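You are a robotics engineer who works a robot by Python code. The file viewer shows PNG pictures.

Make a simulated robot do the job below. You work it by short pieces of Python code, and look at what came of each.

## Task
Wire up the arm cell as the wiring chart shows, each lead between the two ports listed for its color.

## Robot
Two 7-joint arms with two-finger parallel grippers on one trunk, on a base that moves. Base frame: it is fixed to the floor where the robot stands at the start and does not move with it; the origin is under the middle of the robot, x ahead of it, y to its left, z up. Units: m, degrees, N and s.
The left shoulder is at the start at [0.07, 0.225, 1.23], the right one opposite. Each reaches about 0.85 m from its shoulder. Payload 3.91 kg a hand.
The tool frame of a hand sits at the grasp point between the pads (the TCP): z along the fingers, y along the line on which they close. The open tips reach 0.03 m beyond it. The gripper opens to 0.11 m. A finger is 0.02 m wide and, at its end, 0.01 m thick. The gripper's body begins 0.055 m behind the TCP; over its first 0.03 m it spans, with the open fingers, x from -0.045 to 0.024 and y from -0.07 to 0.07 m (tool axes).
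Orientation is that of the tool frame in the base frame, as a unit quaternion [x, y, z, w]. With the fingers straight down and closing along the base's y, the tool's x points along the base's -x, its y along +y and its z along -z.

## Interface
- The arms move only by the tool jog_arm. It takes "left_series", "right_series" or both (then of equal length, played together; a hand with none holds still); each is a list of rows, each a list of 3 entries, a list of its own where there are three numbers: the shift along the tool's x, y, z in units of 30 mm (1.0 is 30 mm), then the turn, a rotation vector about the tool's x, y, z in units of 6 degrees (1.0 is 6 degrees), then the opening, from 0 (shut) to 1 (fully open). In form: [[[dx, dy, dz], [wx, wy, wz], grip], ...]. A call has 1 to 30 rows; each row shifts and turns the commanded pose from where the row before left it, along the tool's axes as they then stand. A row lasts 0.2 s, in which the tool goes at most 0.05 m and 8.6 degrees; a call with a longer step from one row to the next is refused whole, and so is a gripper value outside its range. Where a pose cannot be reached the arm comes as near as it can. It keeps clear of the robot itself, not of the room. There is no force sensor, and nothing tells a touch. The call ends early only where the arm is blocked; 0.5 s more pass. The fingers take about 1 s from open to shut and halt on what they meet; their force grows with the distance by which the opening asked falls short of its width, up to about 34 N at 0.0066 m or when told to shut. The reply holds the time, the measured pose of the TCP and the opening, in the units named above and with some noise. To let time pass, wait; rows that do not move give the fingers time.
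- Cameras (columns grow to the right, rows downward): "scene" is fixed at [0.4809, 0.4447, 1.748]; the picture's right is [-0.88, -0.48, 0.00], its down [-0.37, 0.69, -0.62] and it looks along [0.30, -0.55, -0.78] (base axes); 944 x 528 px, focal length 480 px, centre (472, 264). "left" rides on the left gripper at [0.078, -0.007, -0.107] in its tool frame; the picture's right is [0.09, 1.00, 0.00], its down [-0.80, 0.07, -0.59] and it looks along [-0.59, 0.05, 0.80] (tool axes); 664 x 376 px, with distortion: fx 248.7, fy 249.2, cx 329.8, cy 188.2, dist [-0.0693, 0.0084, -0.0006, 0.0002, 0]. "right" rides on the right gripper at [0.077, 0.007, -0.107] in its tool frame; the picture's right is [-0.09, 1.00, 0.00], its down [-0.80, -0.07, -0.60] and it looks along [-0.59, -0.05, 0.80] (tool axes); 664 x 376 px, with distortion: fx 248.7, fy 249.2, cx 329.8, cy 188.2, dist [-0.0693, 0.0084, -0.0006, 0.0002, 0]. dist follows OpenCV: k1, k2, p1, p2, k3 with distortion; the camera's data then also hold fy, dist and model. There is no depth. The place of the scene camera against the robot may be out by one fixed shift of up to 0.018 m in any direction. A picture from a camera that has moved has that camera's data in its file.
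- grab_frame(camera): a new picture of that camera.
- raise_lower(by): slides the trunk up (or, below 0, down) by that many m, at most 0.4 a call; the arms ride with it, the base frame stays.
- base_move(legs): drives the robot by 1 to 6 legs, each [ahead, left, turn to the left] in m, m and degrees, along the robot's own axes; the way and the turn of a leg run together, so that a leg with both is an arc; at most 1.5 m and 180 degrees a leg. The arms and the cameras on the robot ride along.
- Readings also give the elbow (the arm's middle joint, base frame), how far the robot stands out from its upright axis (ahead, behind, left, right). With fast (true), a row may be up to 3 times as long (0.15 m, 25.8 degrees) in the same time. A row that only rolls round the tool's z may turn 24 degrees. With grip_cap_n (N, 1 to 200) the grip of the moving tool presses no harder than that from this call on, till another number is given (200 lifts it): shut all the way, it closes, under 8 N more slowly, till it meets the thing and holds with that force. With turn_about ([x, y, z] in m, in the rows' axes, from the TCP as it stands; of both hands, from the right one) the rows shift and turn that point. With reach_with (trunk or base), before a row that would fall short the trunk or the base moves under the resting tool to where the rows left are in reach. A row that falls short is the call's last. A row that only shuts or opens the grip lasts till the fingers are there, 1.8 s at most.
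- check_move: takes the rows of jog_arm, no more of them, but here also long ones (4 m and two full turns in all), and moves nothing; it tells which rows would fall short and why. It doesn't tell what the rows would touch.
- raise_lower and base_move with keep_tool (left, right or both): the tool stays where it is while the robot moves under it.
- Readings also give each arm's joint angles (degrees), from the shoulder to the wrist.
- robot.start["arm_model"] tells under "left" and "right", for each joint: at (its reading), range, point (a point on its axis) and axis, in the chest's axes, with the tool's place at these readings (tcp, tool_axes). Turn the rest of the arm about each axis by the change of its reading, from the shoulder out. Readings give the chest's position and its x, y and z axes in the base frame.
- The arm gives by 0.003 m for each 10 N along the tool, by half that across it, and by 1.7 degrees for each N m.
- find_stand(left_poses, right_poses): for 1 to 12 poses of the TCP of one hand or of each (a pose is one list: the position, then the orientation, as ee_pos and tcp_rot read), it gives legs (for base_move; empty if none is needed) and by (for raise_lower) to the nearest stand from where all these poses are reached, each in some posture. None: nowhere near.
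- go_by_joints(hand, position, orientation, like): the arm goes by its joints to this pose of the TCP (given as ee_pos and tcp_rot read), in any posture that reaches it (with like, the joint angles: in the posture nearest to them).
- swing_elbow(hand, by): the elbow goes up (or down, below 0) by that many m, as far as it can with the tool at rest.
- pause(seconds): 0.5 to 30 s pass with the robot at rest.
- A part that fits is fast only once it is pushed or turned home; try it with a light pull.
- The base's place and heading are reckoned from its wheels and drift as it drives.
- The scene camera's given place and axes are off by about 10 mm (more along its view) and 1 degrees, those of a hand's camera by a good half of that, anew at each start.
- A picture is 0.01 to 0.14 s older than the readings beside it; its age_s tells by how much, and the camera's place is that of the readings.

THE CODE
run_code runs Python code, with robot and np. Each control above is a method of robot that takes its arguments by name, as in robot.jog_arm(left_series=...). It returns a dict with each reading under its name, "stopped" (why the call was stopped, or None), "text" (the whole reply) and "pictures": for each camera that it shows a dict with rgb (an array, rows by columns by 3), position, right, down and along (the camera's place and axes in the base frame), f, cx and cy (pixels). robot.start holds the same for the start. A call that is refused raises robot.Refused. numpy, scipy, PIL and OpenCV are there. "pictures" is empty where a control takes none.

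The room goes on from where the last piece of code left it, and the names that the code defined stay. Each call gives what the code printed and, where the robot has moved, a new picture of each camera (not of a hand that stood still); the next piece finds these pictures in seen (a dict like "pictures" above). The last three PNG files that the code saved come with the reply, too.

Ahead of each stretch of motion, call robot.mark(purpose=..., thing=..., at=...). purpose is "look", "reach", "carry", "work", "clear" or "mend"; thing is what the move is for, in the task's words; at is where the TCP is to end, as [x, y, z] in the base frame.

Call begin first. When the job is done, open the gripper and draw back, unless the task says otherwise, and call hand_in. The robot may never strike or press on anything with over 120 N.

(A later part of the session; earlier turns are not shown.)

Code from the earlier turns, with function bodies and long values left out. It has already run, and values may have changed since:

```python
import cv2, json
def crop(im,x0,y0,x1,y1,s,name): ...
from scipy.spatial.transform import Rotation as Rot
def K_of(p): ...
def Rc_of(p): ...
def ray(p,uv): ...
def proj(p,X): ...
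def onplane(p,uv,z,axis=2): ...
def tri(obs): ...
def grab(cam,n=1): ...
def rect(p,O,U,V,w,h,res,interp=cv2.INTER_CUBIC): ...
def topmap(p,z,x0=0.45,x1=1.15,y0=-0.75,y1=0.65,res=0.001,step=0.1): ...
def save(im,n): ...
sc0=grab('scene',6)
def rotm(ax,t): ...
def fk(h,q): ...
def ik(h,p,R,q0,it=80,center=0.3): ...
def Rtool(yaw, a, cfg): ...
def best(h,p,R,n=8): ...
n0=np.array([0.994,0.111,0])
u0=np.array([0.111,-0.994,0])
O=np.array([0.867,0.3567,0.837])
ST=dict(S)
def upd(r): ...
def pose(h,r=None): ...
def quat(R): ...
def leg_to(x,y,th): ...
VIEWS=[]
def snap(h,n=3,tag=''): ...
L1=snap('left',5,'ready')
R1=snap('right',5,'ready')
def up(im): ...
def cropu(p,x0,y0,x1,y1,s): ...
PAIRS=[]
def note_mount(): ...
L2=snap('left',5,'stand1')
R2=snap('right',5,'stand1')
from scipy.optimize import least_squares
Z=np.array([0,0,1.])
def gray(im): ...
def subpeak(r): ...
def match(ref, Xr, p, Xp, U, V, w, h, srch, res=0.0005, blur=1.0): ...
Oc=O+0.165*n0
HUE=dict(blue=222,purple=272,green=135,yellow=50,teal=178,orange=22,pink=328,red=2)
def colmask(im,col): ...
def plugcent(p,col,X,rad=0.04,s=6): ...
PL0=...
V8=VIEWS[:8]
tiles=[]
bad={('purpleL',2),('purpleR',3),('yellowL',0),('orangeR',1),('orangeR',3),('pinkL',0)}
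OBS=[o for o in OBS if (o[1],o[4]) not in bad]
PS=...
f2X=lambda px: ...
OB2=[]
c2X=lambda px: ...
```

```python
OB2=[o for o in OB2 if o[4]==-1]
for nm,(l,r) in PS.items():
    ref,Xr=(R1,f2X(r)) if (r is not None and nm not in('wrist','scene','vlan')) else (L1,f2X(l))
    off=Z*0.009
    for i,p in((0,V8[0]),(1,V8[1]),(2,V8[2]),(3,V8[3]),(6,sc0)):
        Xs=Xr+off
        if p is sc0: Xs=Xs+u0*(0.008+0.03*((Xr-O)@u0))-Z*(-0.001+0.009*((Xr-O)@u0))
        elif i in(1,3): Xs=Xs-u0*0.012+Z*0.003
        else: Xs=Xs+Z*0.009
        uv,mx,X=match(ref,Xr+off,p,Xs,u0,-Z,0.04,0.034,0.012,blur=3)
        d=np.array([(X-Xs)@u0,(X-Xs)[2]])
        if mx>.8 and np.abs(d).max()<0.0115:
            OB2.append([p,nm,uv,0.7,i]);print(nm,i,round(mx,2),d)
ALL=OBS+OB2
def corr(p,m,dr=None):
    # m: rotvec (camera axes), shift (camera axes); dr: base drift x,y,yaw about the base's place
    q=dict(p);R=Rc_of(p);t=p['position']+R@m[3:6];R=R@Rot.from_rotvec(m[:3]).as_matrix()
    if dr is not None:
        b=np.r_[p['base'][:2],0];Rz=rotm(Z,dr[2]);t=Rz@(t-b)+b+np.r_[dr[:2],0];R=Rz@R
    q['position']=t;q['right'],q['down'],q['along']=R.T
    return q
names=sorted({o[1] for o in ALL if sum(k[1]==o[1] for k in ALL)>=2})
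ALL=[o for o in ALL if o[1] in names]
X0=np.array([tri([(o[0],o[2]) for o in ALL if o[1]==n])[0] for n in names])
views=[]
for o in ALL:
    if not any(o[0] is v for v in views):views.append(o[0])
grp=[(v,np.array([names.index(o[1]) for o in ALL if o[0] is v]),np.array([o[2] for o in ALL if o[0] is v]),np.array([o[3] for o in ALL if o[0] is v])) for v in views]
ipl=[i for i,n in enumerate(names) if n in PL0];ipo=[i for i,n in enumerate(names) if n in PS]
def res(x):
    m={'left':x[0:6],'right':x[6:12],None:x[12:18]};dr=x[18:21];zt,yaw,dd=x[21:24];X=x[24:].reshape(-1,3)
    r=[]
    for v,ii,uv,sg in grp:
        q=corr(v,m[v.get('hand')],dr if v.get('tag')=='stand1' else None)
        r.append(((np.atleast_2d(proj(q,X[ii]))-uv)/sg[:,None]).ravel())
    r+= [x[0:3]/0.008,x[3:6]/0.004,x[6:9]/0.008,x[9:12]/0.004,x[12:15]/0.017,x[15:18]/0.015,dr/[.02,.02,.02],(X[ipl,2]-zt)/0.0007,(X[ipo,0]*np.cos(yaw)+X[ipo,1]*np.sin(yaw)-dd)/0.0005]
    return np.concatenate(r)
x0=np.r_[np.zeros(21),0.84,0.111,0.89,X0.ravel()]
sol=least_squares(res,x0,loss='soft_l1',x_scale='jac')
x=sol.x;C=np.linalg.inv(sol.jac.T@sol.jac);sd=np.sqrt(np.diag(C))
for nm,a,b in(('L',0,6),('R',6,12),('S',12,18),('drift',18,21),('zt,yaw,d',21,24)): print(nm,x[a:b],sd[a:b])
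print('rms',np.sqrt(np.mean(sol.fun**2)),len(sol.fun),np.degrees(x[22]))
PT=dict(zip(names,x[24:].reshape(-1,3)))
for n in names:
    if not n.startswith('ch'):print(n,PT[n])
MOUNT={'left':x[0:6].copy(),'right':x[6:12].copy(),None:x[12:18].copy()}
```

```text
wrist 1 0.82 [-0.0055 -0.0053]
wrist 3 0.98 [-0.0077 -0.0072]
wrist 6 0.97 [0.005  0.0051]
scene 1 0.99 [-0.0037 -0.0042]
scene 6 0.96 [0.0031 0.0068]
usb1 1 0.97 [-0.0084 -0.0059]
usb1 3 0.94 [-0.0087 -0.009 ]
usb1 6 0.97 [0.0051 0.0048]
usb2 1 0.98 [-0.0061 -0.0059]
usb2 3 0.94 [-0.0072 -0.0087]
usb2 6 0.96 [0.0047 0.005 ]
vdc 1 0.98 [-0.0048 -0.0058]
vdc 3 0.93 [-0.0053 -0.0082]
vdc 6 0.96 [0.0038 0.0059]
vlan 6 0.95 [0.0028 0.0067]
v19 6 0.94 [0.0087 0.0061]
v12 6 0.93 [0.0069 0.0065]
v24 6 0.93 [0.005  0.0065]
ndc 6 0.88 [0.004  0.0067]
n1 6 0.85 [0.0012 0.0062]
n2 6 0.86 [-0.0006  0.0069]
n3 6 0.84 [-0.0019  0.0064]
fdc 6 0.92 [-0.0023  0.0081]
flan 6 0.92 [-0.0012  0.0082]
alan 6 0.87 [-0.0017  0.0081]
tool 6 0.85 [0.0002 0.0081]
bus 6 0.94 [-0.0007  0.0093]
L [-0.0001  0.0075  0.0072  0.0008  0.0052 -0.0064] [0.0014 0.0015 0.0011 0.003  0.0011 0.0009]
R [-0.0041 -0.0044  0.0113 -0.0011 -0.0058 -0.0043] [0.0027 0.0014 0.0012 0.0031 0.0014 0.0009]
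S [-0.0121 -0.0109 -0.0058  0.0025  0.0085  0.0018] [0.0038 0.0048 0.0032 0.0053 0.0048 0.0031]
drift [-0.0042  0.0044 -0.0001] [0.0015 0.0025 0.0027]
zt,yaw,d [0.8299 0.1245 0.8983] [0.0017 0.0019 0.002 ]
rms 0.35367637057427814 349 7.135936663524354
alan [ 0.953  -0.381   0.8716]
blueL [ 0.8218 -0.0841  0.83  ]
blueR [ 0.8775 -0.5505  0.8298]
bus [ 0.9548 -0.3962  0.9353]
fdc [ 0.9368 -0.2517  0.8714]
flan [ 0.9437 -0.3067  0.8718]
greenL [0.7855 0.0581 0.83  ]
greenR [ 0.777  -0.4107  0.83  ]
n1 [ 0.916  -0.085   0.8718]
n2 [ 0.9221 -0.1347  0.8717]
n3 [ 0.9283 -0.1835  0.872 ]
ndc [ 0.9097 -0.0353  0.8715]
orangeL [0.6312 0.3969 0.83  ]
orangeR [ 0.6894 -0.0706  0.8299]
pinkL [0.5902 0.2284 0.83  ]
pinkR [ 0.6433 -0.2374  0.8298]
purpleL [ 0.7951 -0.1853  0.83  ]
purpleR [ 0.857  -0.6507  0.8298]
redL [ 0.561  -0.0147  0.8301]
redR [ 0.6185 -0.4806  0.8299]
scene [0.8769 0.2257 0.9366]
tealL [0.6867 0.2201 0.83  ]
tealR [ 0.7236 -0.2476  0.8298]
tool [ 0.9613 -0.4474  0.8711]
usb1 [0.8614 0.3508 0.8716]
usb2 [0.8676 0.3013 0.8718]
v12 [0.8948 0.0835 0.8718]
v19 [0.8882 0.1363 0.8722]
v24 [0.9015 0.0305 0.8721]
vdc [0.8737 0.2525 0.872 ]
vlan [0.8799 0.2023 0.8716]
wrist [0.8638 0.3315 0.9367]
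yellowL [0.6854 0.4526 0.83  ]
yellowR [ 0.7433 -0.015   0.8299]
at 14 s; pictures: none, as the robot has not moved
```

```python
YAW=x[22];Nn=np.array([np.cos(YAW),np.sin(YAW),0]);Uu=np.array([np.sin(YAW),-np.cos(YAW),0])
OW=PT['usb1'].copy();OW[2]=0
def W2T(X): X=np.array(X);return np.stack([(X-OW)@Nn,(X-OW)@Uu,X[...,2]],-1)   # depth, u (to the right), z
def T2W(t): t=np.array(t,float);return OW+t[...,0:1]*Nn+t[...,1:2]*Uu+t[...,2:3]*Z
ZT=0.8235
PORT={n:W2T(PT[n]-Z*0.009) for n in PS if n in PT}
for n in PORT:print(n,PORT[n])
DR=x[18:21].copy()
def o2w(P,R=None,dr=None,base=None):
    dr=DR if dr is None else dr;b=np.r_[(base or ST['robot x, y, heading'])[:2],0];Rz=rotm(Z,dr[2])
    Pw=Rz@(np.array(P)-b)+b+np.r_[dr[:2],0]
    return Pw if R is None else (Pw,Rz@R)
def w2o(P,R=None):
    b=np.r_[ST['robot x, y, heading'][:2],0];Rz=rotm(Z,DR[2]).T
    Po=Rz@(np.array(P)-b-np.r_[DR[:2],0])+b
    return Po if R is None else (Po,Rz@R)
def nominal(h):
    t=np.mean([a for k,a,b in PAIRS if k==h],0);R=Rot.from_matrix([b for k,a,b in PAIRS if k==h]).mean().as_matrix();return t,R
def tool_of(p):
    t,R=nominal(p['hand']);Rt=Rc_of(p)@R.T;return p['position']-Rt@t,Rt
def toolnow(h):
    p=robot.grab_frame(camera=h)['pictures'][h];p['hand']=h;return o2w(*tool_of(p))
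def gripcloud(w):
    pts=[]
    for s in(1,-1):
        for z,hw,th in((0.03,0.01,0.01),(0.0,0.011,0.017),(-0.05,0.015,0.025)):
            for xx in(hw,-hw):
                for yy in(w/2,w/2+th):pts.append([xx,s*yy,z])
    for z in(-0.055,-0.085,-0.115):
        for xx in(-0.045,-0.01,0.024):
            for yy in(-.07,-.035,0,.035,.07):pts.append([xx,yy,z])
    for a in(-1,1):
        for b in(-1,1):
            for c in(-1,1):pts.append([0.083+a*.024,b*.028,-0.115+c*.024])
    for z in(-0.15,-0.2):
        for t in np.arange(8)*np.pi/4:pts.append([.055*np.cos(t),.055*np.sin(t),z])
    return np.array(pts)
BOXES=[((0,-0.03,0),(0.14,0.94,0.905)),((0,-0.03,0),(0.13,0.18,0.995)),((0,0.70,0),(0.13,0.915,0.972)),((0.13,0.13,0),(0.2,0.78,1.28))]
def clearance(P,R,w):
    T=W2T(gripcloud(w)@R.T+P);d=[]
    for lo,hi in BOXES:
        lo,hi=np.array(lo),np.array(hi);e=np.maximum(lo-T,T-hi)
        d.append(np.min(np.where(e.max(1)>0,np.linalg.norm(np.maximum(e,0),axis=1),e.max(1))))
    return min(d),T[:,2].min()-ZT
from scipy.interpolate import PchipInterpolator
from scipy.spatial.transform import Slerp
def yawtilt(R):
    # yaw of the plug direction, lean of the fingers, roll about the plug direction (grip A)
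    y=R[:,1];yaw=np.degrees(np.arctan2(-y[0],y[1]));roll=np.degrees(np.arcsin(y[2]))
    f=np.array([np.cos(np.radians(yaw)),np.sin(np.radians(yaw)),0]);up=np.cross(f,y)
    return yaw,np.degrees(np.arctan2(R[:,2]@f,-R[:,2]@up)),roll
def RA(yaw,a,roll=0):
    f=np.array([np.cos(np.radians(yaw)),np.sin(np.radians(yaw)),0])
    return rotm(f,np.radians(roll))@Rtool(yaw,a,'A')
def plan(ways,vmax=0.04,wmax=7.5,nmin=2,ease=True):
    # ways: hand -> list of (P,R,width); same count for both hands; one flowing curve
    cur={}
    for h,wl in ways.items():
        a=np.array([np.r_[P,yawtilt(R),w] for P,R,w in wl]);a[:,3]=np.degrees(np.unwrap(np.radians(a[:,3])));cur[h]=a
    seg=np.max([np.maximum(np.linalg.norm(np.diff(a[:,:3],axis=0),axis=1)/vmax,np.linalg.norm(np.diff(a[:,3:6],axis=0),axis=1)/wmax) for a in cur.values()],0)+1e-3
    s=np.r_[0,np.cumsum(seg)]
    n=max(nmin,int(np.ceil(s[-1]+(1.5 if ease else 0))))
    while True:
        v=np.ones(n)
        if ease and n>=3: v[0]=.55;v[-1]=.35
        if ease and n>=6: v[-2]=.75
        ss=np.r_[0,np.cumsum(v)]/v.sum()*s[-1];out={};ok=True
        for h,a in cur.items():
            b=PchipInterpolator(s,a,axis=0)(ss) if len(s)>2 else a[0]+(a[1]-a[0])*(ss/s[-1])[:,None]
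            out[h]=[(r[:3],RA(*r[3:6]),r[6]) for r in b]
            for A,B in zip(out[h][:-1],out[h][1:]):
                if np.linalg.norm(B[0]-A[0])>0.049 or np.degrees(Rot.from_matrix(A[1].T@B[1]).magnitude())>8.5: ok=False
        if ok:return out
        n+=1
def rows_of(path):
    return [[(A[1].T@(B[0]-A[0])/0.03).tolist(),(np.degrees(Rot.from_matrix(A[1].T@B[1]).as_rotvec())/6).tolist(),float(np.clip(B[2]/0.11,0,1))] for A,B in zip(path[:-1],path[1:])]
def check(pl):
    for h,path in pl.items():
        c=np.array([clearance(*q) for q in path]);print(h,len(path)-1,'rows; clearance boxes %.4f table %.4f'%tuple(c.min(0)))
    r=robot.check_move(**{h+'_series':rows_of(p)[:30] for h,p in pl.items()});print(r['text']);return r
def grasp_pose(c,yaw,a=30,back=0.0125,clr=0.002):
    f=np.array([np.cos(np.radians(yaw)),np.sin(np.radians(yaw)),0])
    P=np.array(c)-back*f;P[2]=ZT+clr+0.03*np.cos(np.radians(a))+0.01*np.sin(np.radians(a))
    return P,RA(yaw,a)
YD=np.degrees(YAW)
ways={}
for h,nm,yaw in(('left','blueL',YD+90),('right','blueR',YD-90)):
    P0_,R0_=toolnow(h);G,RG=grasp_pose(PT[nm],yaw)
    mid=G-Nn*0.02;mid[2]=1.0
    ways[h]=[(P0_,R0_,0.11),(mid,RA((yaw+YD)/2,35),0.06),(G+Z*0.07,RG,0.034)]
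    print(h,W2T(P0_),yawtilt(R0_),W2T(G))
pl=plan(ways);r=check(pl)
```

```text
wrist [-0.      0.0195  0.9277]
scene [-0.0002  0.1261  0.9276]
usb1 [0.     0.     0.8626]
usb2 [-0.      0.0499  0.8628]
vdc [-0.      0.0991  0.863 ]
vlan [-0.0001  0.1497  0.8626]
v19 [-0.0001  0.2162  0.8632]
v12 [-0.      0.2694  0.8628]
v24 [-0.      0.3229  0.8631]
ndc [-0.0001  0.3891  0.8625]
n1 [0.     0.4393 0.8628]
n2 [-0.0001  0.4893  0.8627]
n3 [-0.      0.5385  0.863 ]
fdc [-0.      0.6072  0.8624]
flan [-0.0001  0.6627  0.8628]
alan [-0.      0.7376  0.8626]
tool [-0.0001  0.8044  0.8621]
bus [-0.0001  0.7529  0.9263]
left [-0.0333  0.4663  1.1356] (np.float64(6.024734164733667), np.float64(58.06223609674671), np.float64(0.014284898871642183)) [-0.0933  0.4392  0.8565]
right [-0.0383  0.9053  1.133 ] (np.float64(6.179938314229663), np.float64(57.875141088166664), np.float64(0.10028442103347684)) [-0.096   0.8839  0.8565]
left 15 rows; clearance boxes 0.0614 table 0.0720
right 15 rows; clearance boxes 0.0260 table 0.0720
every row is in reach
at 14 s; pictures: scene
```

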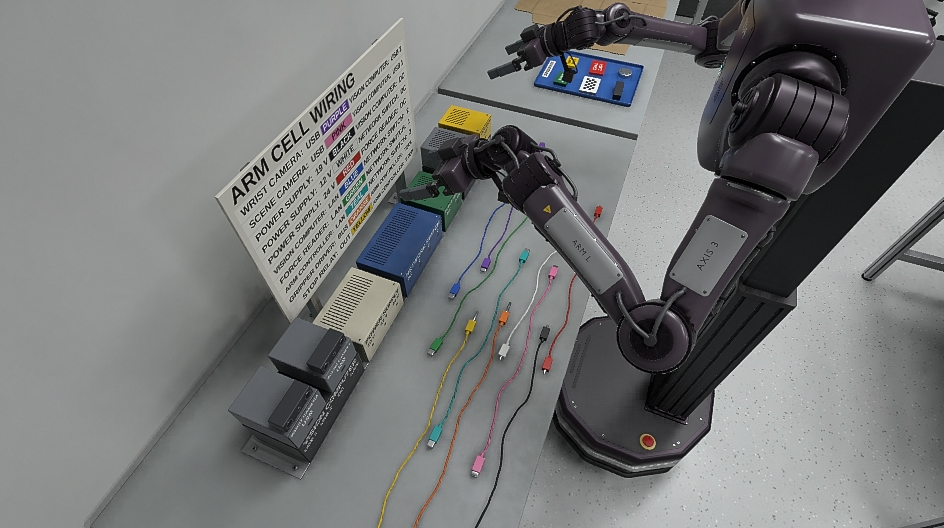

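```python
def run(pl,quiet=False,**kw):
    n=len(next(iter(pl.values())))-1;rows={h:rows_of(p) for h,p in pl.items()}
    for i in range(0,n,30):
        r=upd(robot.jog_arm(**{h+'_series':v[i:i+30] for h,v in rows.items()},**kw))
        if r['stopped']: print('STOPPED',r['stopped']);break
    note_mount()
    for h,p in pl.items():
        P,R=toolnow(h);CMD[h]=p[-1]
        if not quiet: print(h,'T',W2T(P),'err mm',(W2T(P)-W2T(p[-1][0])).round(4)*1000,'ypr',np.round(yawtilt(R),2),'w',ST[h+'_width'],'q',ST[h+'_joint angles'])
    return r
CMD={}
def mark(purpose,thing,P): robot.mark(purpose=purpose,thing=thing,at=[round(float(v),4) for v in w2o(P)])
mark('reach','blue lead plugs',grasp_pose(PT['blueL'],YD+90)[0])
r=run(pl);print(r['text'])
L3=snap('left',5,'hover');R3=snap('right',5,'hover')
save(np.vstack([cropu(p,200,10,460,250,4) for p in(L3,)]),'a.png');save(cropu(R3,200,10,460,250,4),'b.png')
```

```text
left T [-0.0933  0.438   0.9257] err mm [ 0.1 -1.1 -0.8] ypr [97.15 29.91  0.19] w 0.0347 q [23.1, 19.7, -40.7, 78.5, 19.2, -102.5, 102.0]
right T [-0.097   0.8822  0.9278] err mm [-1.  -1.7  1.4] ypr [-82.65  29.98  -0.26] w 0.0341 q [26.5, 16.0, -46.9, 75.8, 23.1, -103.8, 101.5]
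clock: 17.7
left_ee_pos: [0.8273, -0.1011, 0.9266]
left_tcp_rot: [0.724, -0.64, -0.195, -0.171]
left_width: 0.0347
left_joint angles: [23.1, 19.7, -40.7, 78.5, 19.2, -102.5, 102.0]
left_elbow: [0.5007, -0.0651, 1.1272]
right_ee_pos: [0.8794, -0.5414, 0.9282]
right_tcp_rot: [0.637, 0.726, -0.172, 0.193]
right_width: 0.0341
right_joint angles: [26.5, 16.0, -46.9, 75.8, 23.1, -103.8, 101.5]
right_elbow: [0.5845, -0.6666, 1.1305]
left joints allow a turn about the tool's z of: [100.0, -120.0]
right joints allow a turn about the tool's z of: [120.0, -100.0]
trunk travel left (down, up): [-0.88, 0.06]
robot x, y, heading: [0.3404, -0.3952, 6.5]
stands out: [0.574, 0.265, 0.393, 0.374]
chest position: [0.3473, -0.3984, 1.3844]
chest axes: [[0.9941, 0.1088, -0.004], [-0.1088, 0.9941, -0.0002], [0.004, 0.0006, 1.0]]
at 18 s; pictures: scene, right, left, a.png, b.png
```

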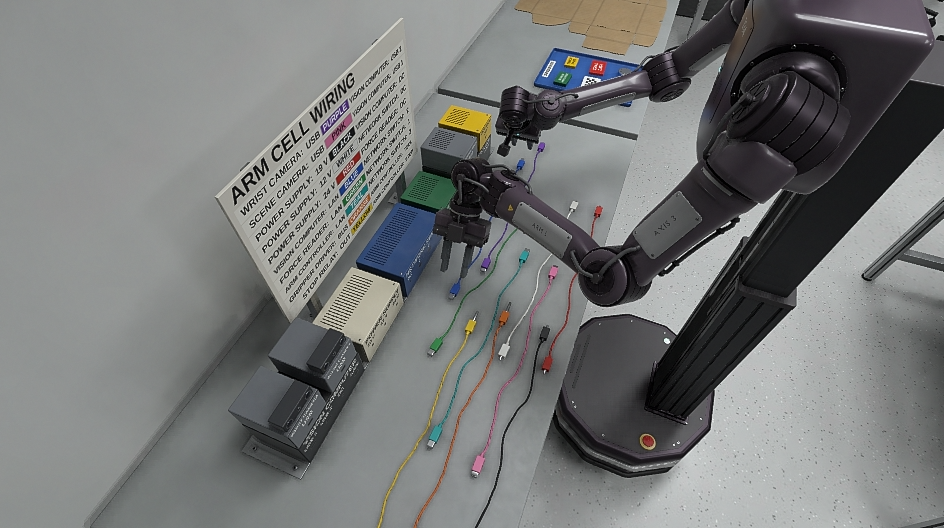

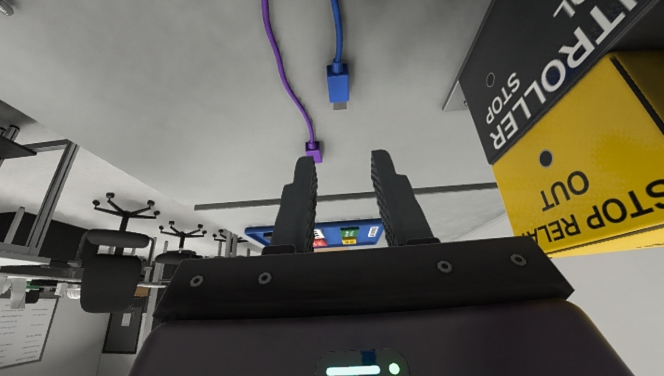

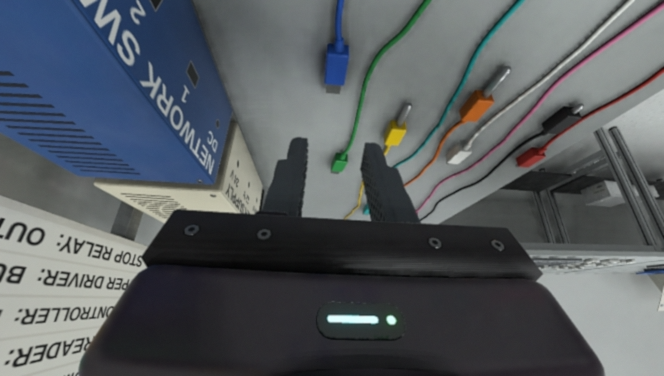

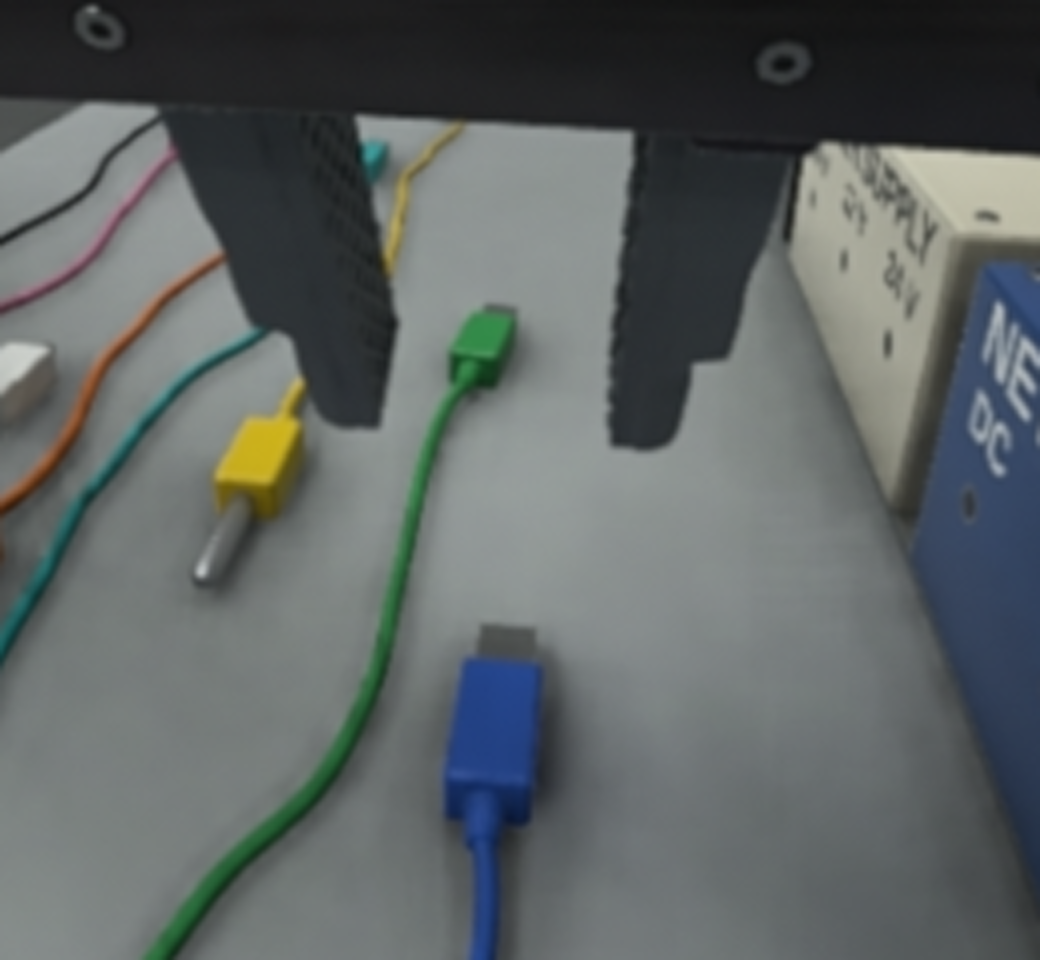

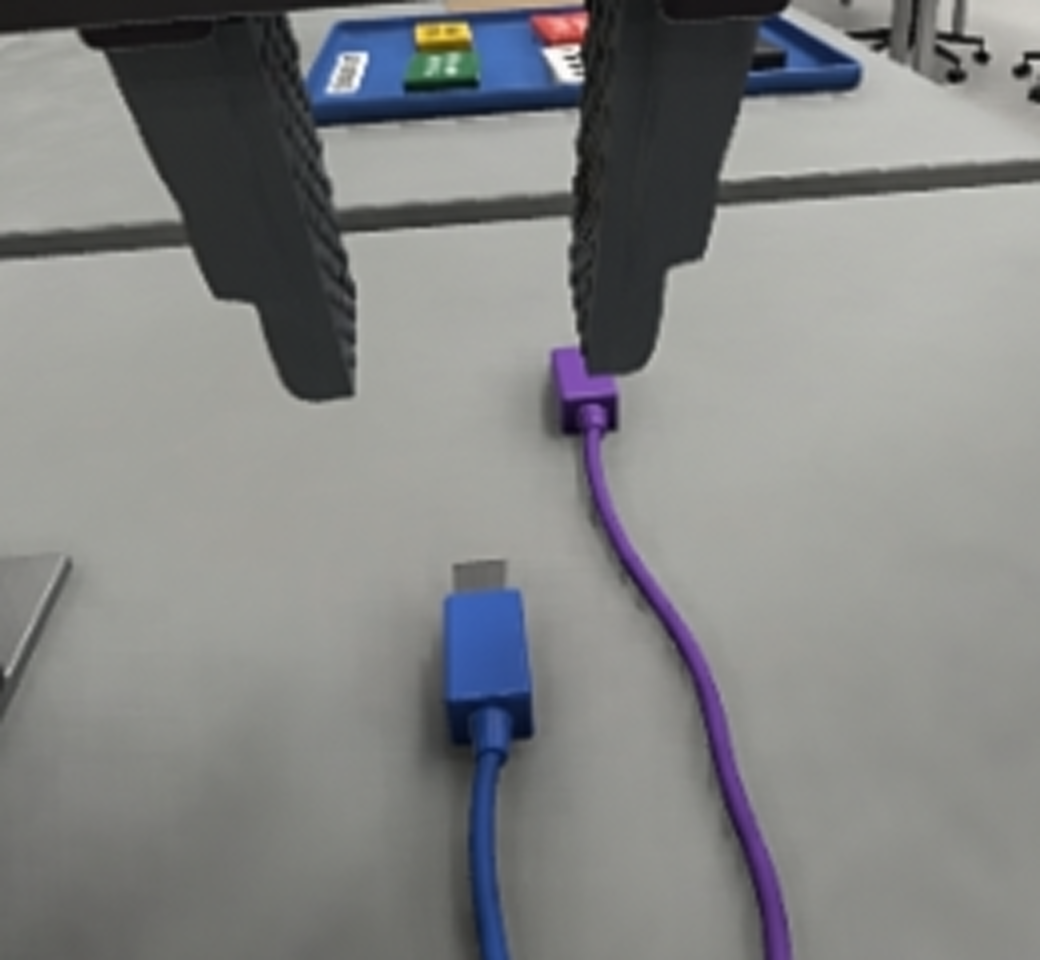

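```python
def zoom(p,c,r=20,s=12,pts=None,grid=5,gain=1.0):
    # enlarged crop in the picture's own orientation, with pixel ticks
    cx,cy=int(round(c[0])),int(round(c[1]));rx,ry=(r,r) if np.isscalar(r) else r
    M=np.float32([[s,0,s*(rx-cx)+s/2-.5],[0,s,s*(ry-cy)+s/2-.5]])
    im=cv2.warpAffine(p['rgb'],M,(s*(2*rx+1),s*(2*ry+1)),flags=cv2.INTER_CUBIC)
    im=np.clip(im.astype(float)*gain,0,255).astype(np.uint8)
    f=lambda q:(int(round(q[0]*s+M[0,2])),int(round(q[1]*s+M[1,2])))
    if grid:
        for X in range(cx-rx,cx+rx+1):
            if X%grid==0:
                a=f((X,0))[0];cv2.line(im,(a,0),(a,6),(255,255,0));
                if X%(2*grid)==0:cv2.putText(im,str(X),(a-12,18),0,.4,(255,255,0))
        for Y in range(cy-ry,cy+ry+1):
            if Y%grid==0:
                a=f((0,Y))[1];cv2.line(im,(0,a),(6,a),(255,255,0))
                if Y%(2*grid)==0:cv2.putText(im,str(Y),(8,a+4),0,.4,(255,255,0))
    for q in (pts if pts is not None else []): cv2.drawMarker(im,f(q),(255,0,0),cv2.MARKER_CROSS,7,1)
    return im
def camtool(h,m=None):
    # calibrated camera in the tool frame, as a picture dict
    t,R=nominal(h);m=MOUNT[h] if m is None else m
    q={k:L3[k] for k in('f','fy','cx','cy','dist')};q['position']=t+R@m[3:6];q['right'],q['down'],q['along']=(R@Rot.from_rotvec(m[:3]).as_matrix()).T;return q
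T=[]
for p in(L1,L3,R1,R3):
    w=p['w'];ct=camtool(p['hand']);row=[]
    for s in(-1,1):
        pts=proj(ct,[[0.01,s*w/2,0.03],[-0.01,s*w/2,0.03],[0.01,s*(w/2+.01),0.03]]);print(p['hand'],w,pts.round(1).tolist())
        row.append(zoom(p,pts[0]+[0,6],14,11,pts,gain=1.4))
    T.append(np.vstack(row))
save(np.hstack(T),'a.png')
def cw(p,dr=None): return corr(p,MOUNT[p.get('hand')],(p.get('dr',DR) if dr is None else dr) if 'hand' in p else None)
def plugtop(p,c,yaw,z,half=(0.02,0.04),res=0.0001):
    f=np.array([np.cos(np.radians(yaw)),np.sin(np.radians(yaw)),0]);rt=np.cross(f,Z);c=np.r_[c[:2],z]
    im=rect(p,c-rt*half[0]+f*half[1],rt,-f,2*half[0],2*half[1],res).copy()
    for i in np.arange(-half[0],half[0]+1e-9,.005):
        for j in np.arange(-half[1],half[1]+1e-9,.005):
            cv2.circle(im,(int(round((i+half[0])/res)),int(round((j+half[1])/res))),1 if abs(i)+abs(j)>1e-6 else 3,(255,255,0),-1)
    return im
save(np.hstack([plugtop(cw(L3),PT['blueL'],YD+90,0.8365),plugtop(cw(R3),PT['blueR'],YD-90,0.8365),plugtop(cw(L3),PT['yellowR'],YD-90,0.8365)]),'b.png')
```

```text
left 0.1098 [[238.2, 130.7], [241.9, 158.6], [222.2, 129.6]]
left 0.1098 [[410.6, 143.5], [402.8, 169.6], [425.4, 144.7]]
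left 0.0347 [[298.4, 134.8], [298.0, 162.3], [282.4, 133.6]]
left 0.0347 [[353.3, 138.9], [349.2, 165.8], [368.8, 140.1]]
right 0.1099 [[246.0, 160.2], [254.6, 185.5], [231.0, 161.7]]
right 0.1099 [[420.7, 144.4], [417.3, 171.7], [436.9, 143.1]]
right 0.0341 [[304.5, 154.7], [309.3, 180.8], [288.8, 156.1]]
right 0.0341 [[359.1, 149.7], [360.1, 176.5], [375.4, 148.3]]
at 18 s; pictures: a.png, b.png
```

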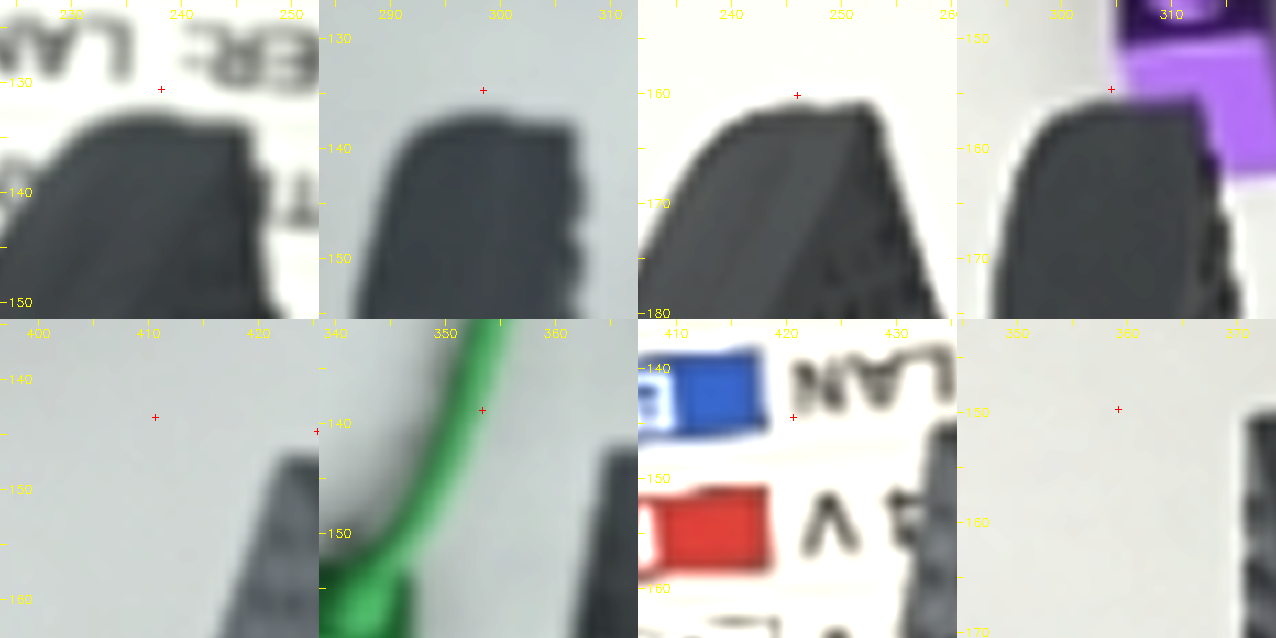

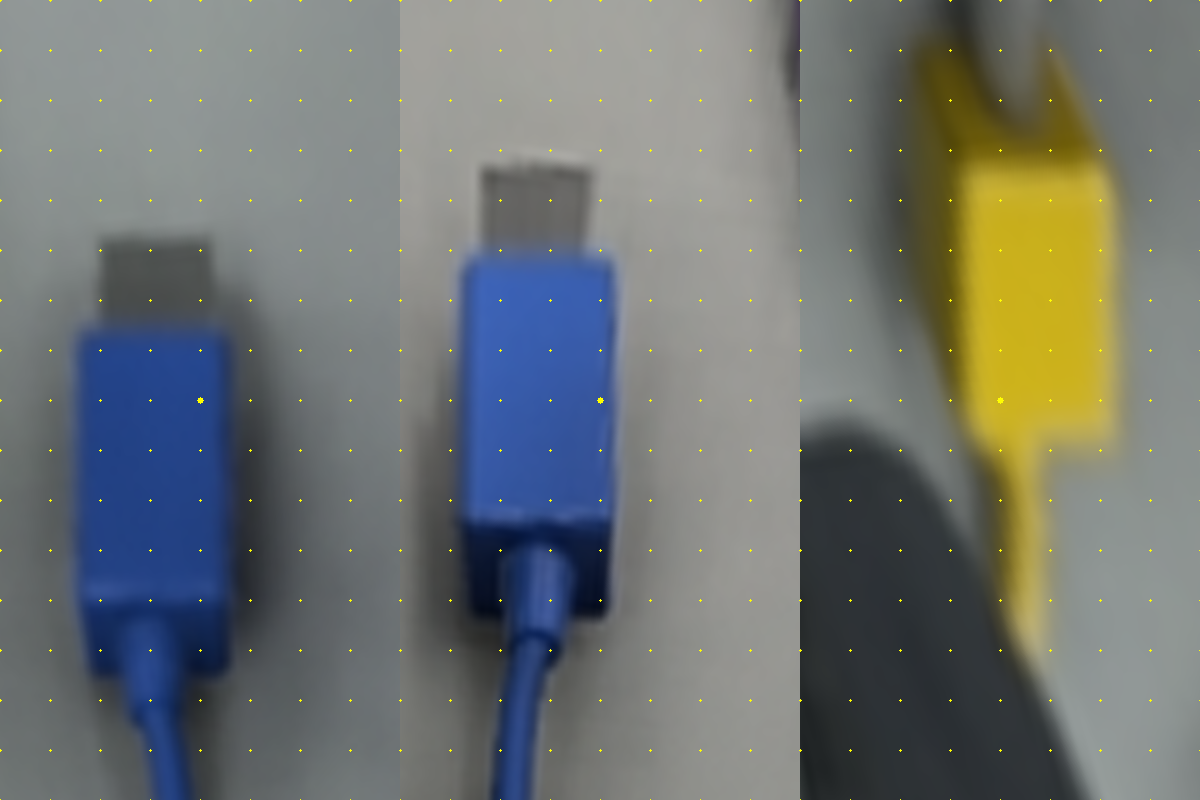

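```python
def ringc(p,c):
    g=gray(p['rgb']);s=8;r=10
    M=np.float32([[s,0,s*(r-c[0])],[0,s,s*(r-c[1])]]);im=cv2.warpAffine(g,M,(2*r*s+1,2*r*s+1),flags=cv2.INTER_CUBIC)
    # centre of point symmetry
    t=im[2*s:-2*s,2*s:-2*s][::-1,::-1].copy();x,y,mx=subpeak(cv2.matchTemplate(im,t,cv2.TM_CCOEFF_NORMED))
    return np.array(c)+(np.array([x,y])-2*s)/s/2
SCR={'left':[ringc(L3,c) for c in[(191,230),(264,234),(435,243),(498,245)]],'right':[ringc(R3,c) for c in[(197,282),(265,278),(445,267),(518,260)]]}
print(SCR)
FING={'left':[(-.0549,(246.3,133.6)),(.0549,(422.0,146.8)),(-.0172,(306.7,137.4)),(.0172,(364.5,142.4))],
      'right':[(-.0549,(252.7,160.5)),(.0549,(433.3,145.0)),(-.0171,(312.4,155.2)),(.0171,(370.6,150.2))]}
NEW=[]
for p,nms in((L3,['blueL','greenL','yellowR','orangeR','redL']),(R3,['blueR'])):
    for nm in nms:
        q=cw(p);o=plugcent(q,nm[:-1],PT[nm]);NEW.append([p,nm,o[0],0.6,-2]);print(nm,o,proj(q,PT[nm]))
for p,nms in((L3,['n1','ndc','n2']),(R3,['stop','out'])):
    for nm in nms:
        o0=[o for o in OB2 if o[1]==nm][0];ref=cw(o0[0],np.zeros(3))
        v=ray(ref,o0[2]);Xr=ref['position']+v*((OW-ref['position'])@Nn)/(v@Nn)
        uv,mx,X=match(ref,Xr,cw(p),Xr,Uu,-Z,0.03,0.028,0.016,blur=3);print(nm,uv,mx,W2T(X)-W2T(Xr))
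        if mx>.8:NEW.append([p,nm,uv,0.6,-2])
ALL=OBS+OB2+NEW
def bundle(ALL,verbose=True):
    names=sorted({o[1] for o in ALL if sum(k[1]==o[1] for k in ALL)>=2});A=[o for o in ALL if o[1] in names]
    X0=np.array([PT[n] if n in PT else tri([(cw(o[0]),o[2]) for o in A if o[1]==n])[0] for n in names])
    views=[]
    for o in A:
        if not any(o[0] is v for v in views):views.append(o[0])
    grp=[(v,np.array([names.index(o[1]) for o in A if o[0] is v]),np.array([o[2] for o in A if o[0] is v]),np.array([o[3] for o in A if o[0] is v])) for v in views]
    key=lambda v:tuple(np.round(v['base'][:2],2)) if 'base' in v and np.hypot(*v['base'][:2])>.01 else None
    stands=sorted({key(v) for v in views}-{None});ns=len(stands)
    ipl=[i for i,n in enumerate(names) if n in PL0];ipo=[i for i,n in enumerate(names) if n in PS]
    NOM={h:nominal(h) for h in('left','right')}
    def res(x):
        m={'left':x[0:6],'right':x[6:12],None:x[12:18]};zt,yaw,dd=x[18:21];fx,fz,fy,sx,sz,s1,s2=x[21:28];dr=x[28:28+3*ns].reshape(-1,3);X=x[28+3*ns:].reshape(-1,3)
        r=[]
        for v,ii,uv,sg in grp:
            q=corr(v,m[v.get('hand')],dr[stands.index(key(v))] if key(v) else None)
            r.append(((np.atleast_2d(proj(q,X[ii]))-uv)/sg[:,None]).ravel())
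        for h in NOM:
            t,R=NOM[h];q={k:L3[k] for k in('f','fy','cx','cy','dist')};q['position']=t+R@m[h][3:6];q['right'],q['down'],q['along']=(R@Rot.from_rotvec(m[h][:3]).as_matrix()).T
            r.append((proj(q,[[fx,y+np.sign(y)*fy,fz] for y,uv in FING[h]])-[uv for y,uv in FING[h]]).ravel()/0.4)
            r.append((proj(q,[[sx,y,sz] for y in(-s2,-s1,s1,s2)])-SCR[h]).ravel()/0.5)
        r+=[x[0:3]/0.01,x[3:6]/0.006,x[6:9]/0.01,x[9:12]/0.006,x[12:15]/0.017,x[15:18]/0.015,dr.ravel()/.02,(X[ipl,2]-zt)/0.0007,(X[ipo,0]*np.cos(yaw)+X[ipo,1]*np.sin(yaw)-dd)/0.0005,
            [(fx-.01)/.003,(fz-.03)/.002,fy/.001,(sx-.024)/.01,(sz+.063)/.02]]
        return np.concatenate(r)
    x0=np.r_[MOUNT['left'],MOUNT['right'],MOUNT[None],0.83,YAW,OW@Nn,.01,.03,0,.024,-.063,.025,.045,np.zeros(3*ns),X0.ravel()]
    sol=least_squares(res,x0,loss='soft_l1',x_scale='jac');x=sol.x;sd=np.sqrt(np.diag(np.linalg.inv(sol.jac.T@sol.jac)))
    for nm,a,b in(('L',0,6),('R',6,12),('S',12,18),('zt,yaw,d',18,21),('finger,screw',21,28),('drift',28,28+3*ns)): print(nm,x[a:b],sd[a:b])
    print('rms',np.sqrt(np.mean(sol.fun**2)),len(sol.fun));k=0
    for v,ii,uv,sg in grp:
        e=sol.fun[k:k+2*len(ii)].reshape(-1,2)*sg[:,None];k+=2*len(ii)
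        if verbose:print(v.get('hand'),v.get('tag'),len(ii),'rms px %.2f max %.2f'%(np.sqrt((e**2).mean()),np.abs(e).max()),names[ii[np.abs(e).max(1).argmax()]])
    print('finger/screw res',(sol.fun[k:k+32]*.45).round(1))
    return x,dict(zip(names,x[28+3*ns:].reshape(-1,3))),dict(zip(stands,x[28:28+3*ns].reshape(-1,3)))
xb,PTb,DRS=bundle(ALL)
```

```text
{'left': [array([191.0696, 229.2803]), array([263.6168, 233.5839]), array([434.7853, 242.3713]), array([497.4426, 244.4547])], 'right': [array([196., 281.]), array([264.1581, 277.5822]), array([444.1635, 266.    ]), array([517.9202, 259.2261])]}
blueL (array([336.4256,  63.8254]), np.float64(596.8678310282672)) [328.6425  70.5414]
greenL (array([339.6205, 162.909 ]), np.float64(339.2552843108639)) [334.164  164.5472]
yellowR (array([394.4883, 135.8776]), np.float64(344.6674478330012)) [387.9475 137.0473]
orangeR (array([477.1087, 109.0856]), np.float64(489.3448908481244)) [466.9386 111.7183]
redL (array([530.8689, 157.4498]), np.float64(804.9096135460771)) [523.753  160.4586]
blueR (array([337.9857,  87.33  ]), np.float64(375.75063418221976)) [329.3805  82.3644]
n1 [187.8155  84.0251] 0.9522185325622559 [ 0.     -0.0032 -0.0091]
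ndc [214.456  132.5965] 0.9724027514457703 [-0.     -0.0068 -0.0086]
n2 [143.1954   0.4283] 0.6677618622779846 [ 0.      0.0001 -0.0088]
stop [494.4836  89.6127] 0.9616950750350952 [-0.     -0.0038  0.005 ]
out [552.3426 175.7767] 0.8966069221496582 [ 0.     -0.0037  0.002 ]
L [ 0.0002  0.0081  0.007  -0.0055  0.005  -0.0067] [0.001  0.0008 0.0007 0.0002 0.0007 0.0003]
R [-0.002  -0.0029  0.0115 -0.0074 -0.0044 -0.0031] [0.0008 0.0007 0.0006 0.0001 0.0007 0.0003]
S [-0.0106 -0.0114 -0.0056  0.0061  0.0062  0.0063] [0.0034 0.0044 0.0028 0.0049 0.0038 0.0018]
zt,yaw,d [0.8304 0.1252 0.8968] [0.0009 0.0015 0.0007]
finger,screw [ 0.0093  0.0279  0.0009  0.0241 -0.0669  0.0247  0.045 ] [0.0007 0.0009 0.0002 0.0011 0.0009 0.0004 0.0007]
drift [-0.0051  0.0041  0.001 ] [0.0007 0.001  0.0013]
rms 0.4300893332593892 412
right raised 16 rms px 0.32 max 0.74 blueR
None None 32 rms px 0.24 max 0.87 n3
left start 5 rms px 0.42 max 0.80 blueR
left raised 13 rms px 0.30 max 0.89 redL
right ready 31 rms px 0.14 max 0.67 stop
right start 10 rms px 0.39 max 1.22 wrist
left ready 30 rms px 0.04 max 0.12 ch11
left stand1 12 rms px 0.04 max 0.10 ch4
left hover 7 rms px 0.28 max 0.81 redL
right hover 3 rms px 0.28 max 0.49 stop
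finger/screw res [-0.4 -0.1 -0.2 -0.1  0.2  0.4 -0.2 -0.4 -0.1  0.1  0.1  0.3 -0.  -0.2 -0.  -0.1  0.2  0.5 -0.  -0.2  0.1  0.1  0.6 -0.1 -0.1 -0.1 -0.1  0.4  0.  -0.1 -0.1
 -0.1]
at 18 s; pictures: none, as the robot has not moved
```

```python
def adopt(xb,PTb):
    global YAW,Nn,Uu,OW,PT,PORT,YD
    MOUNT['left']=xb[0:6].copy();MOUNT['right']=xb[6:12].copy();MOUNT[None]=xb[12:18].copy()
    YAW=xb[19];YD=np.degrees(YAW);Nn=np.array([np.cos(YAW),np.sin(YAW),0]);Uu=np.array([np.sin(YAW),-np.cos(YAW),0])
    PT=PTb;OW=PT['usb1'].copy();OW[2]=0
    PORT={n:W2T(PT[n]-Z*0.009) for n in PS if n in PT}
adopt(xb,PTb);DR=list(DRS.values())[0].copy()
for v in VIEWS: v['dr']=np.zeros(3) if np.hypot(*v['base'][:2])<.01 else DR.copy()
from scipy.ndimage import map_coordinates
from scipy.spatial import ConvexHull
SG=np.array([[a,b,c] for a in(-1,1) for b in(-1,1) for c in(-1,1)])
EDG=[(i,j) for i in range(8) for j in range(i) if np.abs(SG[i]-SG[j]).sum()==2]
def Rplug(yaw,pitch=0,roll=0): return Rot.from_euler('ZYX',[yaw,-pitch,roll],degrees=True).as_matrix()  # pitch>0: nose up
def boxpts(c,R,dims,off=0): return c+(SG*np.array(dims)/2+[off,0,0])@R.T
def fgmap(im,col):
    f=im.astype(np.float32)/255
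    if col in HUE: 
        c=np.array(cv2.cvtColor(np.float32([[[HUE[col],1,1]]]),cv2.COLOR_HSV2RGB)[0,0]);c=c-c.mean();c/=np.linalg.norm(c)
        return (f-f.mean(2,keepdims=True))@c
    return f.mean(2)*(1 if col=='white' else -1)
def fitbox(p,col,par,free,srch=3.0,it=6,skip=None):
    # par: x,y,z,yaw,pitch,roll,L,W,H ; silhouette fit on the colour
    m=fgmap(p['rgb'],col);par=np.array(par,float);free=list(free)
    corners=lambda a:proj(p,boxpts(a[:3],Rplug(*a[3:6]),a[6:9]))
    for k in range(it):
        q=corners(par);hv=ConvexHull(q).vertices;cen=q.mean(0);S_=[]
        R=Rplug(*par[3:6]);rel=proj(p,[par[:3]-R[:,0]*(par[6]/2+t) for t in np.linspace(0,0.03,12)])
        mpp=np.linalg.norm(par[:3]-p['position'])/p['f']
        for i,j in zip(hv,np.roll(hv,-1)):
            d=q[j]-q[i];l=np.linalg.norm(d);n=np.array([d[1],-d[0]])/l
            if n@(q[i]-cen)<0:n=-n
            if l<3.5:continue
            for t in np.linspace(1.7/l,1-1.7/l,max(2,int(l))):
                s=q[i]+t*d
                if np.min(np.linalg.norm(rel-s,axis=1))<0.0042/mpp+1:continue
                if skip is not None and skip(s):continue
                sr=srch if k<it-2 else 2.0
                o=np.arange(-sr-.5,sr+.51,.1);v=map_coordinates(m,[s[1]+o*n[1],s[0]+o*n[0]],order=3,mode='nearest',prefilter=True) if False else cv2.remap(m.astype(np.float32),(s[0]+o*n[0]).astype(np.float32)[None],(s[1]+o*n[1]).astype(np.float32)[None],cv2.INTER_CUBIC)[0]
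                g=v[:-10]-v[10:];g=np.convolve(g,np.ones(5)/5,'same');b=g.argmax()
                if g[b]<0.015 or b in(0,len(g)-1):continue
                S_.append((i,j,s+n*o[b+5],n))
        if len(S_)<6: return par,99,0
        I=np.array([s[0] for s in S_]);J=np.array([s[1] for s in S_]);Pp=np.array([s[2] for s in S_])
        sc_=np.array([1e-3]*3+[1]*3+[1e-3]*3)[free]
        def res(z):
            a=par.copy();a[free]+=z*sc_;q=corners(a);d=q[J]-q[I];d/=np.linalg.norm(d,axis=1,keepdims=True)
            return np.r_[(Pp-q[I])[:,0]*d[:,1]-(Pp-q[I])[:,1]*d[:,0],z*0.02]
        so=least_squares(res,np.zeros(len(free)),loss='soft_l1',f_scale=.3);par[free]+=so.x*sc_
    return par,np.sqrt(np.mean(so.fun**2)),len(S_)
def overlay(p,c,r,s,polys,gain=1.0,flip=True):
    im=zoom(p,c,r,s,grid=0,gain=gain);cx,cy=int(round(c[0])),int(round(c[1]));rx,ry=(r,r) if np.isscalar(r) else r
    for pl_,colr in polys:
        q=(np.atleast_2d(pl_)+[rx-cx,ry-cy])*s+s/2-.5
        cv2.polylines(im,[np.round(q*16).astype(np.int32)],False,colr,1,cv2.LINE_AA,4)
    return up(im) if flip else im
def wire(p,pts,colr=(255,255,0)):
    q=proj(p,pts);return [(q[[i,j]],colr) for i,j in EDG]
T=[];FIT={}
for p,nm,yaw in((L3,'blueL',YD+90),(R3,'blueR',YD-90),(L3,'yellowR',YD-90)):
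    q=cw(p);a,e,n=fitbox(q,nm[:-1],np.r_[PT[nm],yaw,0,0,.0265,.015,.011],[0,1,3,6,7,8]);FIT[nm]=a
    print(nm,a,e,n,'vs',PT[nm]);R=Rplug(*a[3:6])
    T.append(overlay(q,proj(q,a[:3]),(18,32),12,wire(q,boxpts(a[:3],R,a[6:9]))+wire(q,boxpts(a[:3],R,(.011,.0115,.007),a[6]/2+.0055),(255,0,0))))
save(np.hstack(T),'a.png')
```

```text
blueL [ 0.8225 -0.0893  0.8302 96.8526  0.      0.      0.0266  0.0151  0.0115] 0.14156444707182644 106 vs [ 0.8223 -0.0904  0.8302]
blueR [  0.8773  -0.5533   0.8302 -82.8854   0.       0.       0.0307   0.0155   0.0075] 0.11617040426934362 100 vs [ 0.8778 -0.5564  0.8302]
yellowR [  0.7421  -0.0174   0.8309 -83.4974   0.       0.       0.0262   0.0146   0.0019] 0.4545152044268079 46 vs [ 0.7431 -0.0197  0.8309]
at 18 s; pictures: a.png
```

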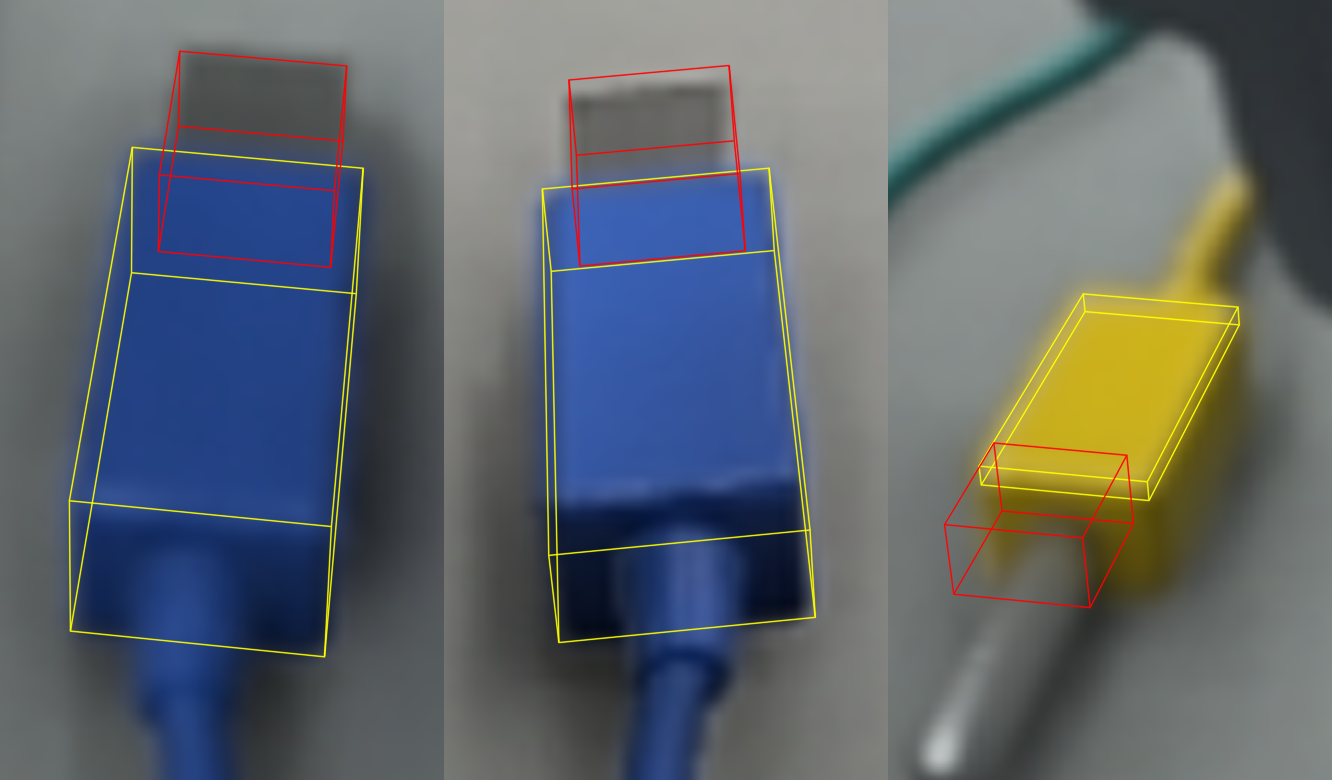

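```python
def fgmap(im,col):
    f=im.astype(np.float32)/255
    if col in HUE: 
        c=np.array(cv2.cvtColor(np.float32([[[HUE[col],1,1]]]),cv2.COLOR_HSV2RGB)[0,0]);c=c-c.mean();c/=np.linalg.norm(c)
        mu=f.mean(2)
        return ((f-mu[...,None])@c/np.sqrt(mu+0.03)*0.6).astype(np.float32)
    return (f.mean(2)*(1 if col=='white' else -1)).astype(np.float32)
DIM=np.array([.0265,.015,.012]);ZP=0.8303;ZT=ZP-0.006
T=[]
for p,nm in((L3,'blueL'),(R3,'blueR')):
    q=cw(p);a,e,n=fitbox(q,nm[:-1],np.r_[FIT[nm][:2],ZP,FIT[nm][3:6],DIM],[0,1,3]);FIT[nm]=a;print(nm,a,e,n)
ways={};GP={}
for h,nm in(('left','blueL'),('right','blueR')):
    G,RG=grasp_pose(FIT[nm][:3],FIT[nm][3],back=0.0135,clr=0.0018);GP[h]=(G,RG)
    P0_,R0_=toolnow(h)
    ways[h]=[(P0_,R0_,0.034),(G+Z*0.02,RG,0.026),(G,RG,0.026)];print(W2T(P0_),W2T(G))
pl=plan(ways,vmax=0.018);check(pl)
r=run(pl)
L4=snap('left',5,'at');R4=snap('right',5,'at')
def showplug(p,a,r=(45,45),s=7,tip=(.011,.0115,.007)):
    q=cw(p);R=Rplug(*a[3:6])
    return overlay(q,proj(q,a[:3]),r,s,wire(q,boxpts(a[:3],R,a[6:9])),gain=1.2)
T=[]
for p,nm in((L4,'blueL'),(R4,'blueR')):
    T.append(showplug(p,FIT[nm]))
    a,e,n=fitbox(cw(p),'blue',FIT[nm],[0,1,3]);print(nm,(W2T(a[:3])-W2T(FIT[nm][:3]))*1000,a[3],e,n)
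save(np.hstack(T),'a.png')
```

```text
blueL [ 0.8227 -0.0894  0.8303 96.8852  0.      0.      0.0265  0.015   0.012 ] 0.22950489749846173 107
blueR [  0.8773  -0.553    0.8303 -83.1154   0.       0.       0.0265   0.015    0.012 ] 0.26450176316368074 98
[-0.0931  0.4314  0.9257] [-0.0919  0.4392  0.8571]
[-0.0967  0.8756  0.9278] [-0.0954  0.879   0.8571]
left 6 rows; clearance boxes 0.0221 table 0.0018
right 6 rows; clearance boxes 0.0250 table 0.0018
every row is in reach
left T [-0.0907  0.4382  0.8579] err mm [ 1.2 -1.   0.8] ypr [97.19 30.02 -0.14] w 0.0266 q [23.5, 13.8, -41.7, 64.1, 19.8, -91.5, 103.7]
right T [-0.0958  0.879   0.859 ] err mm [-0.3 -0.   2. ] ypr [-83.27  29.78   0.24] w 0.0258 q [25.2, 10.6, -45.3, 62.0, 23.4, -91.9, 102.4]
blueL [0.0768 0.0849 0.    ] 97.82239339121602 0.42243804621581516 104
blueR [ 0.2035 -0.2581  0.    ] -83.40342011489714 0.17713114991276152 104
at 20 s; pictures: scene, right, left, a.png
```

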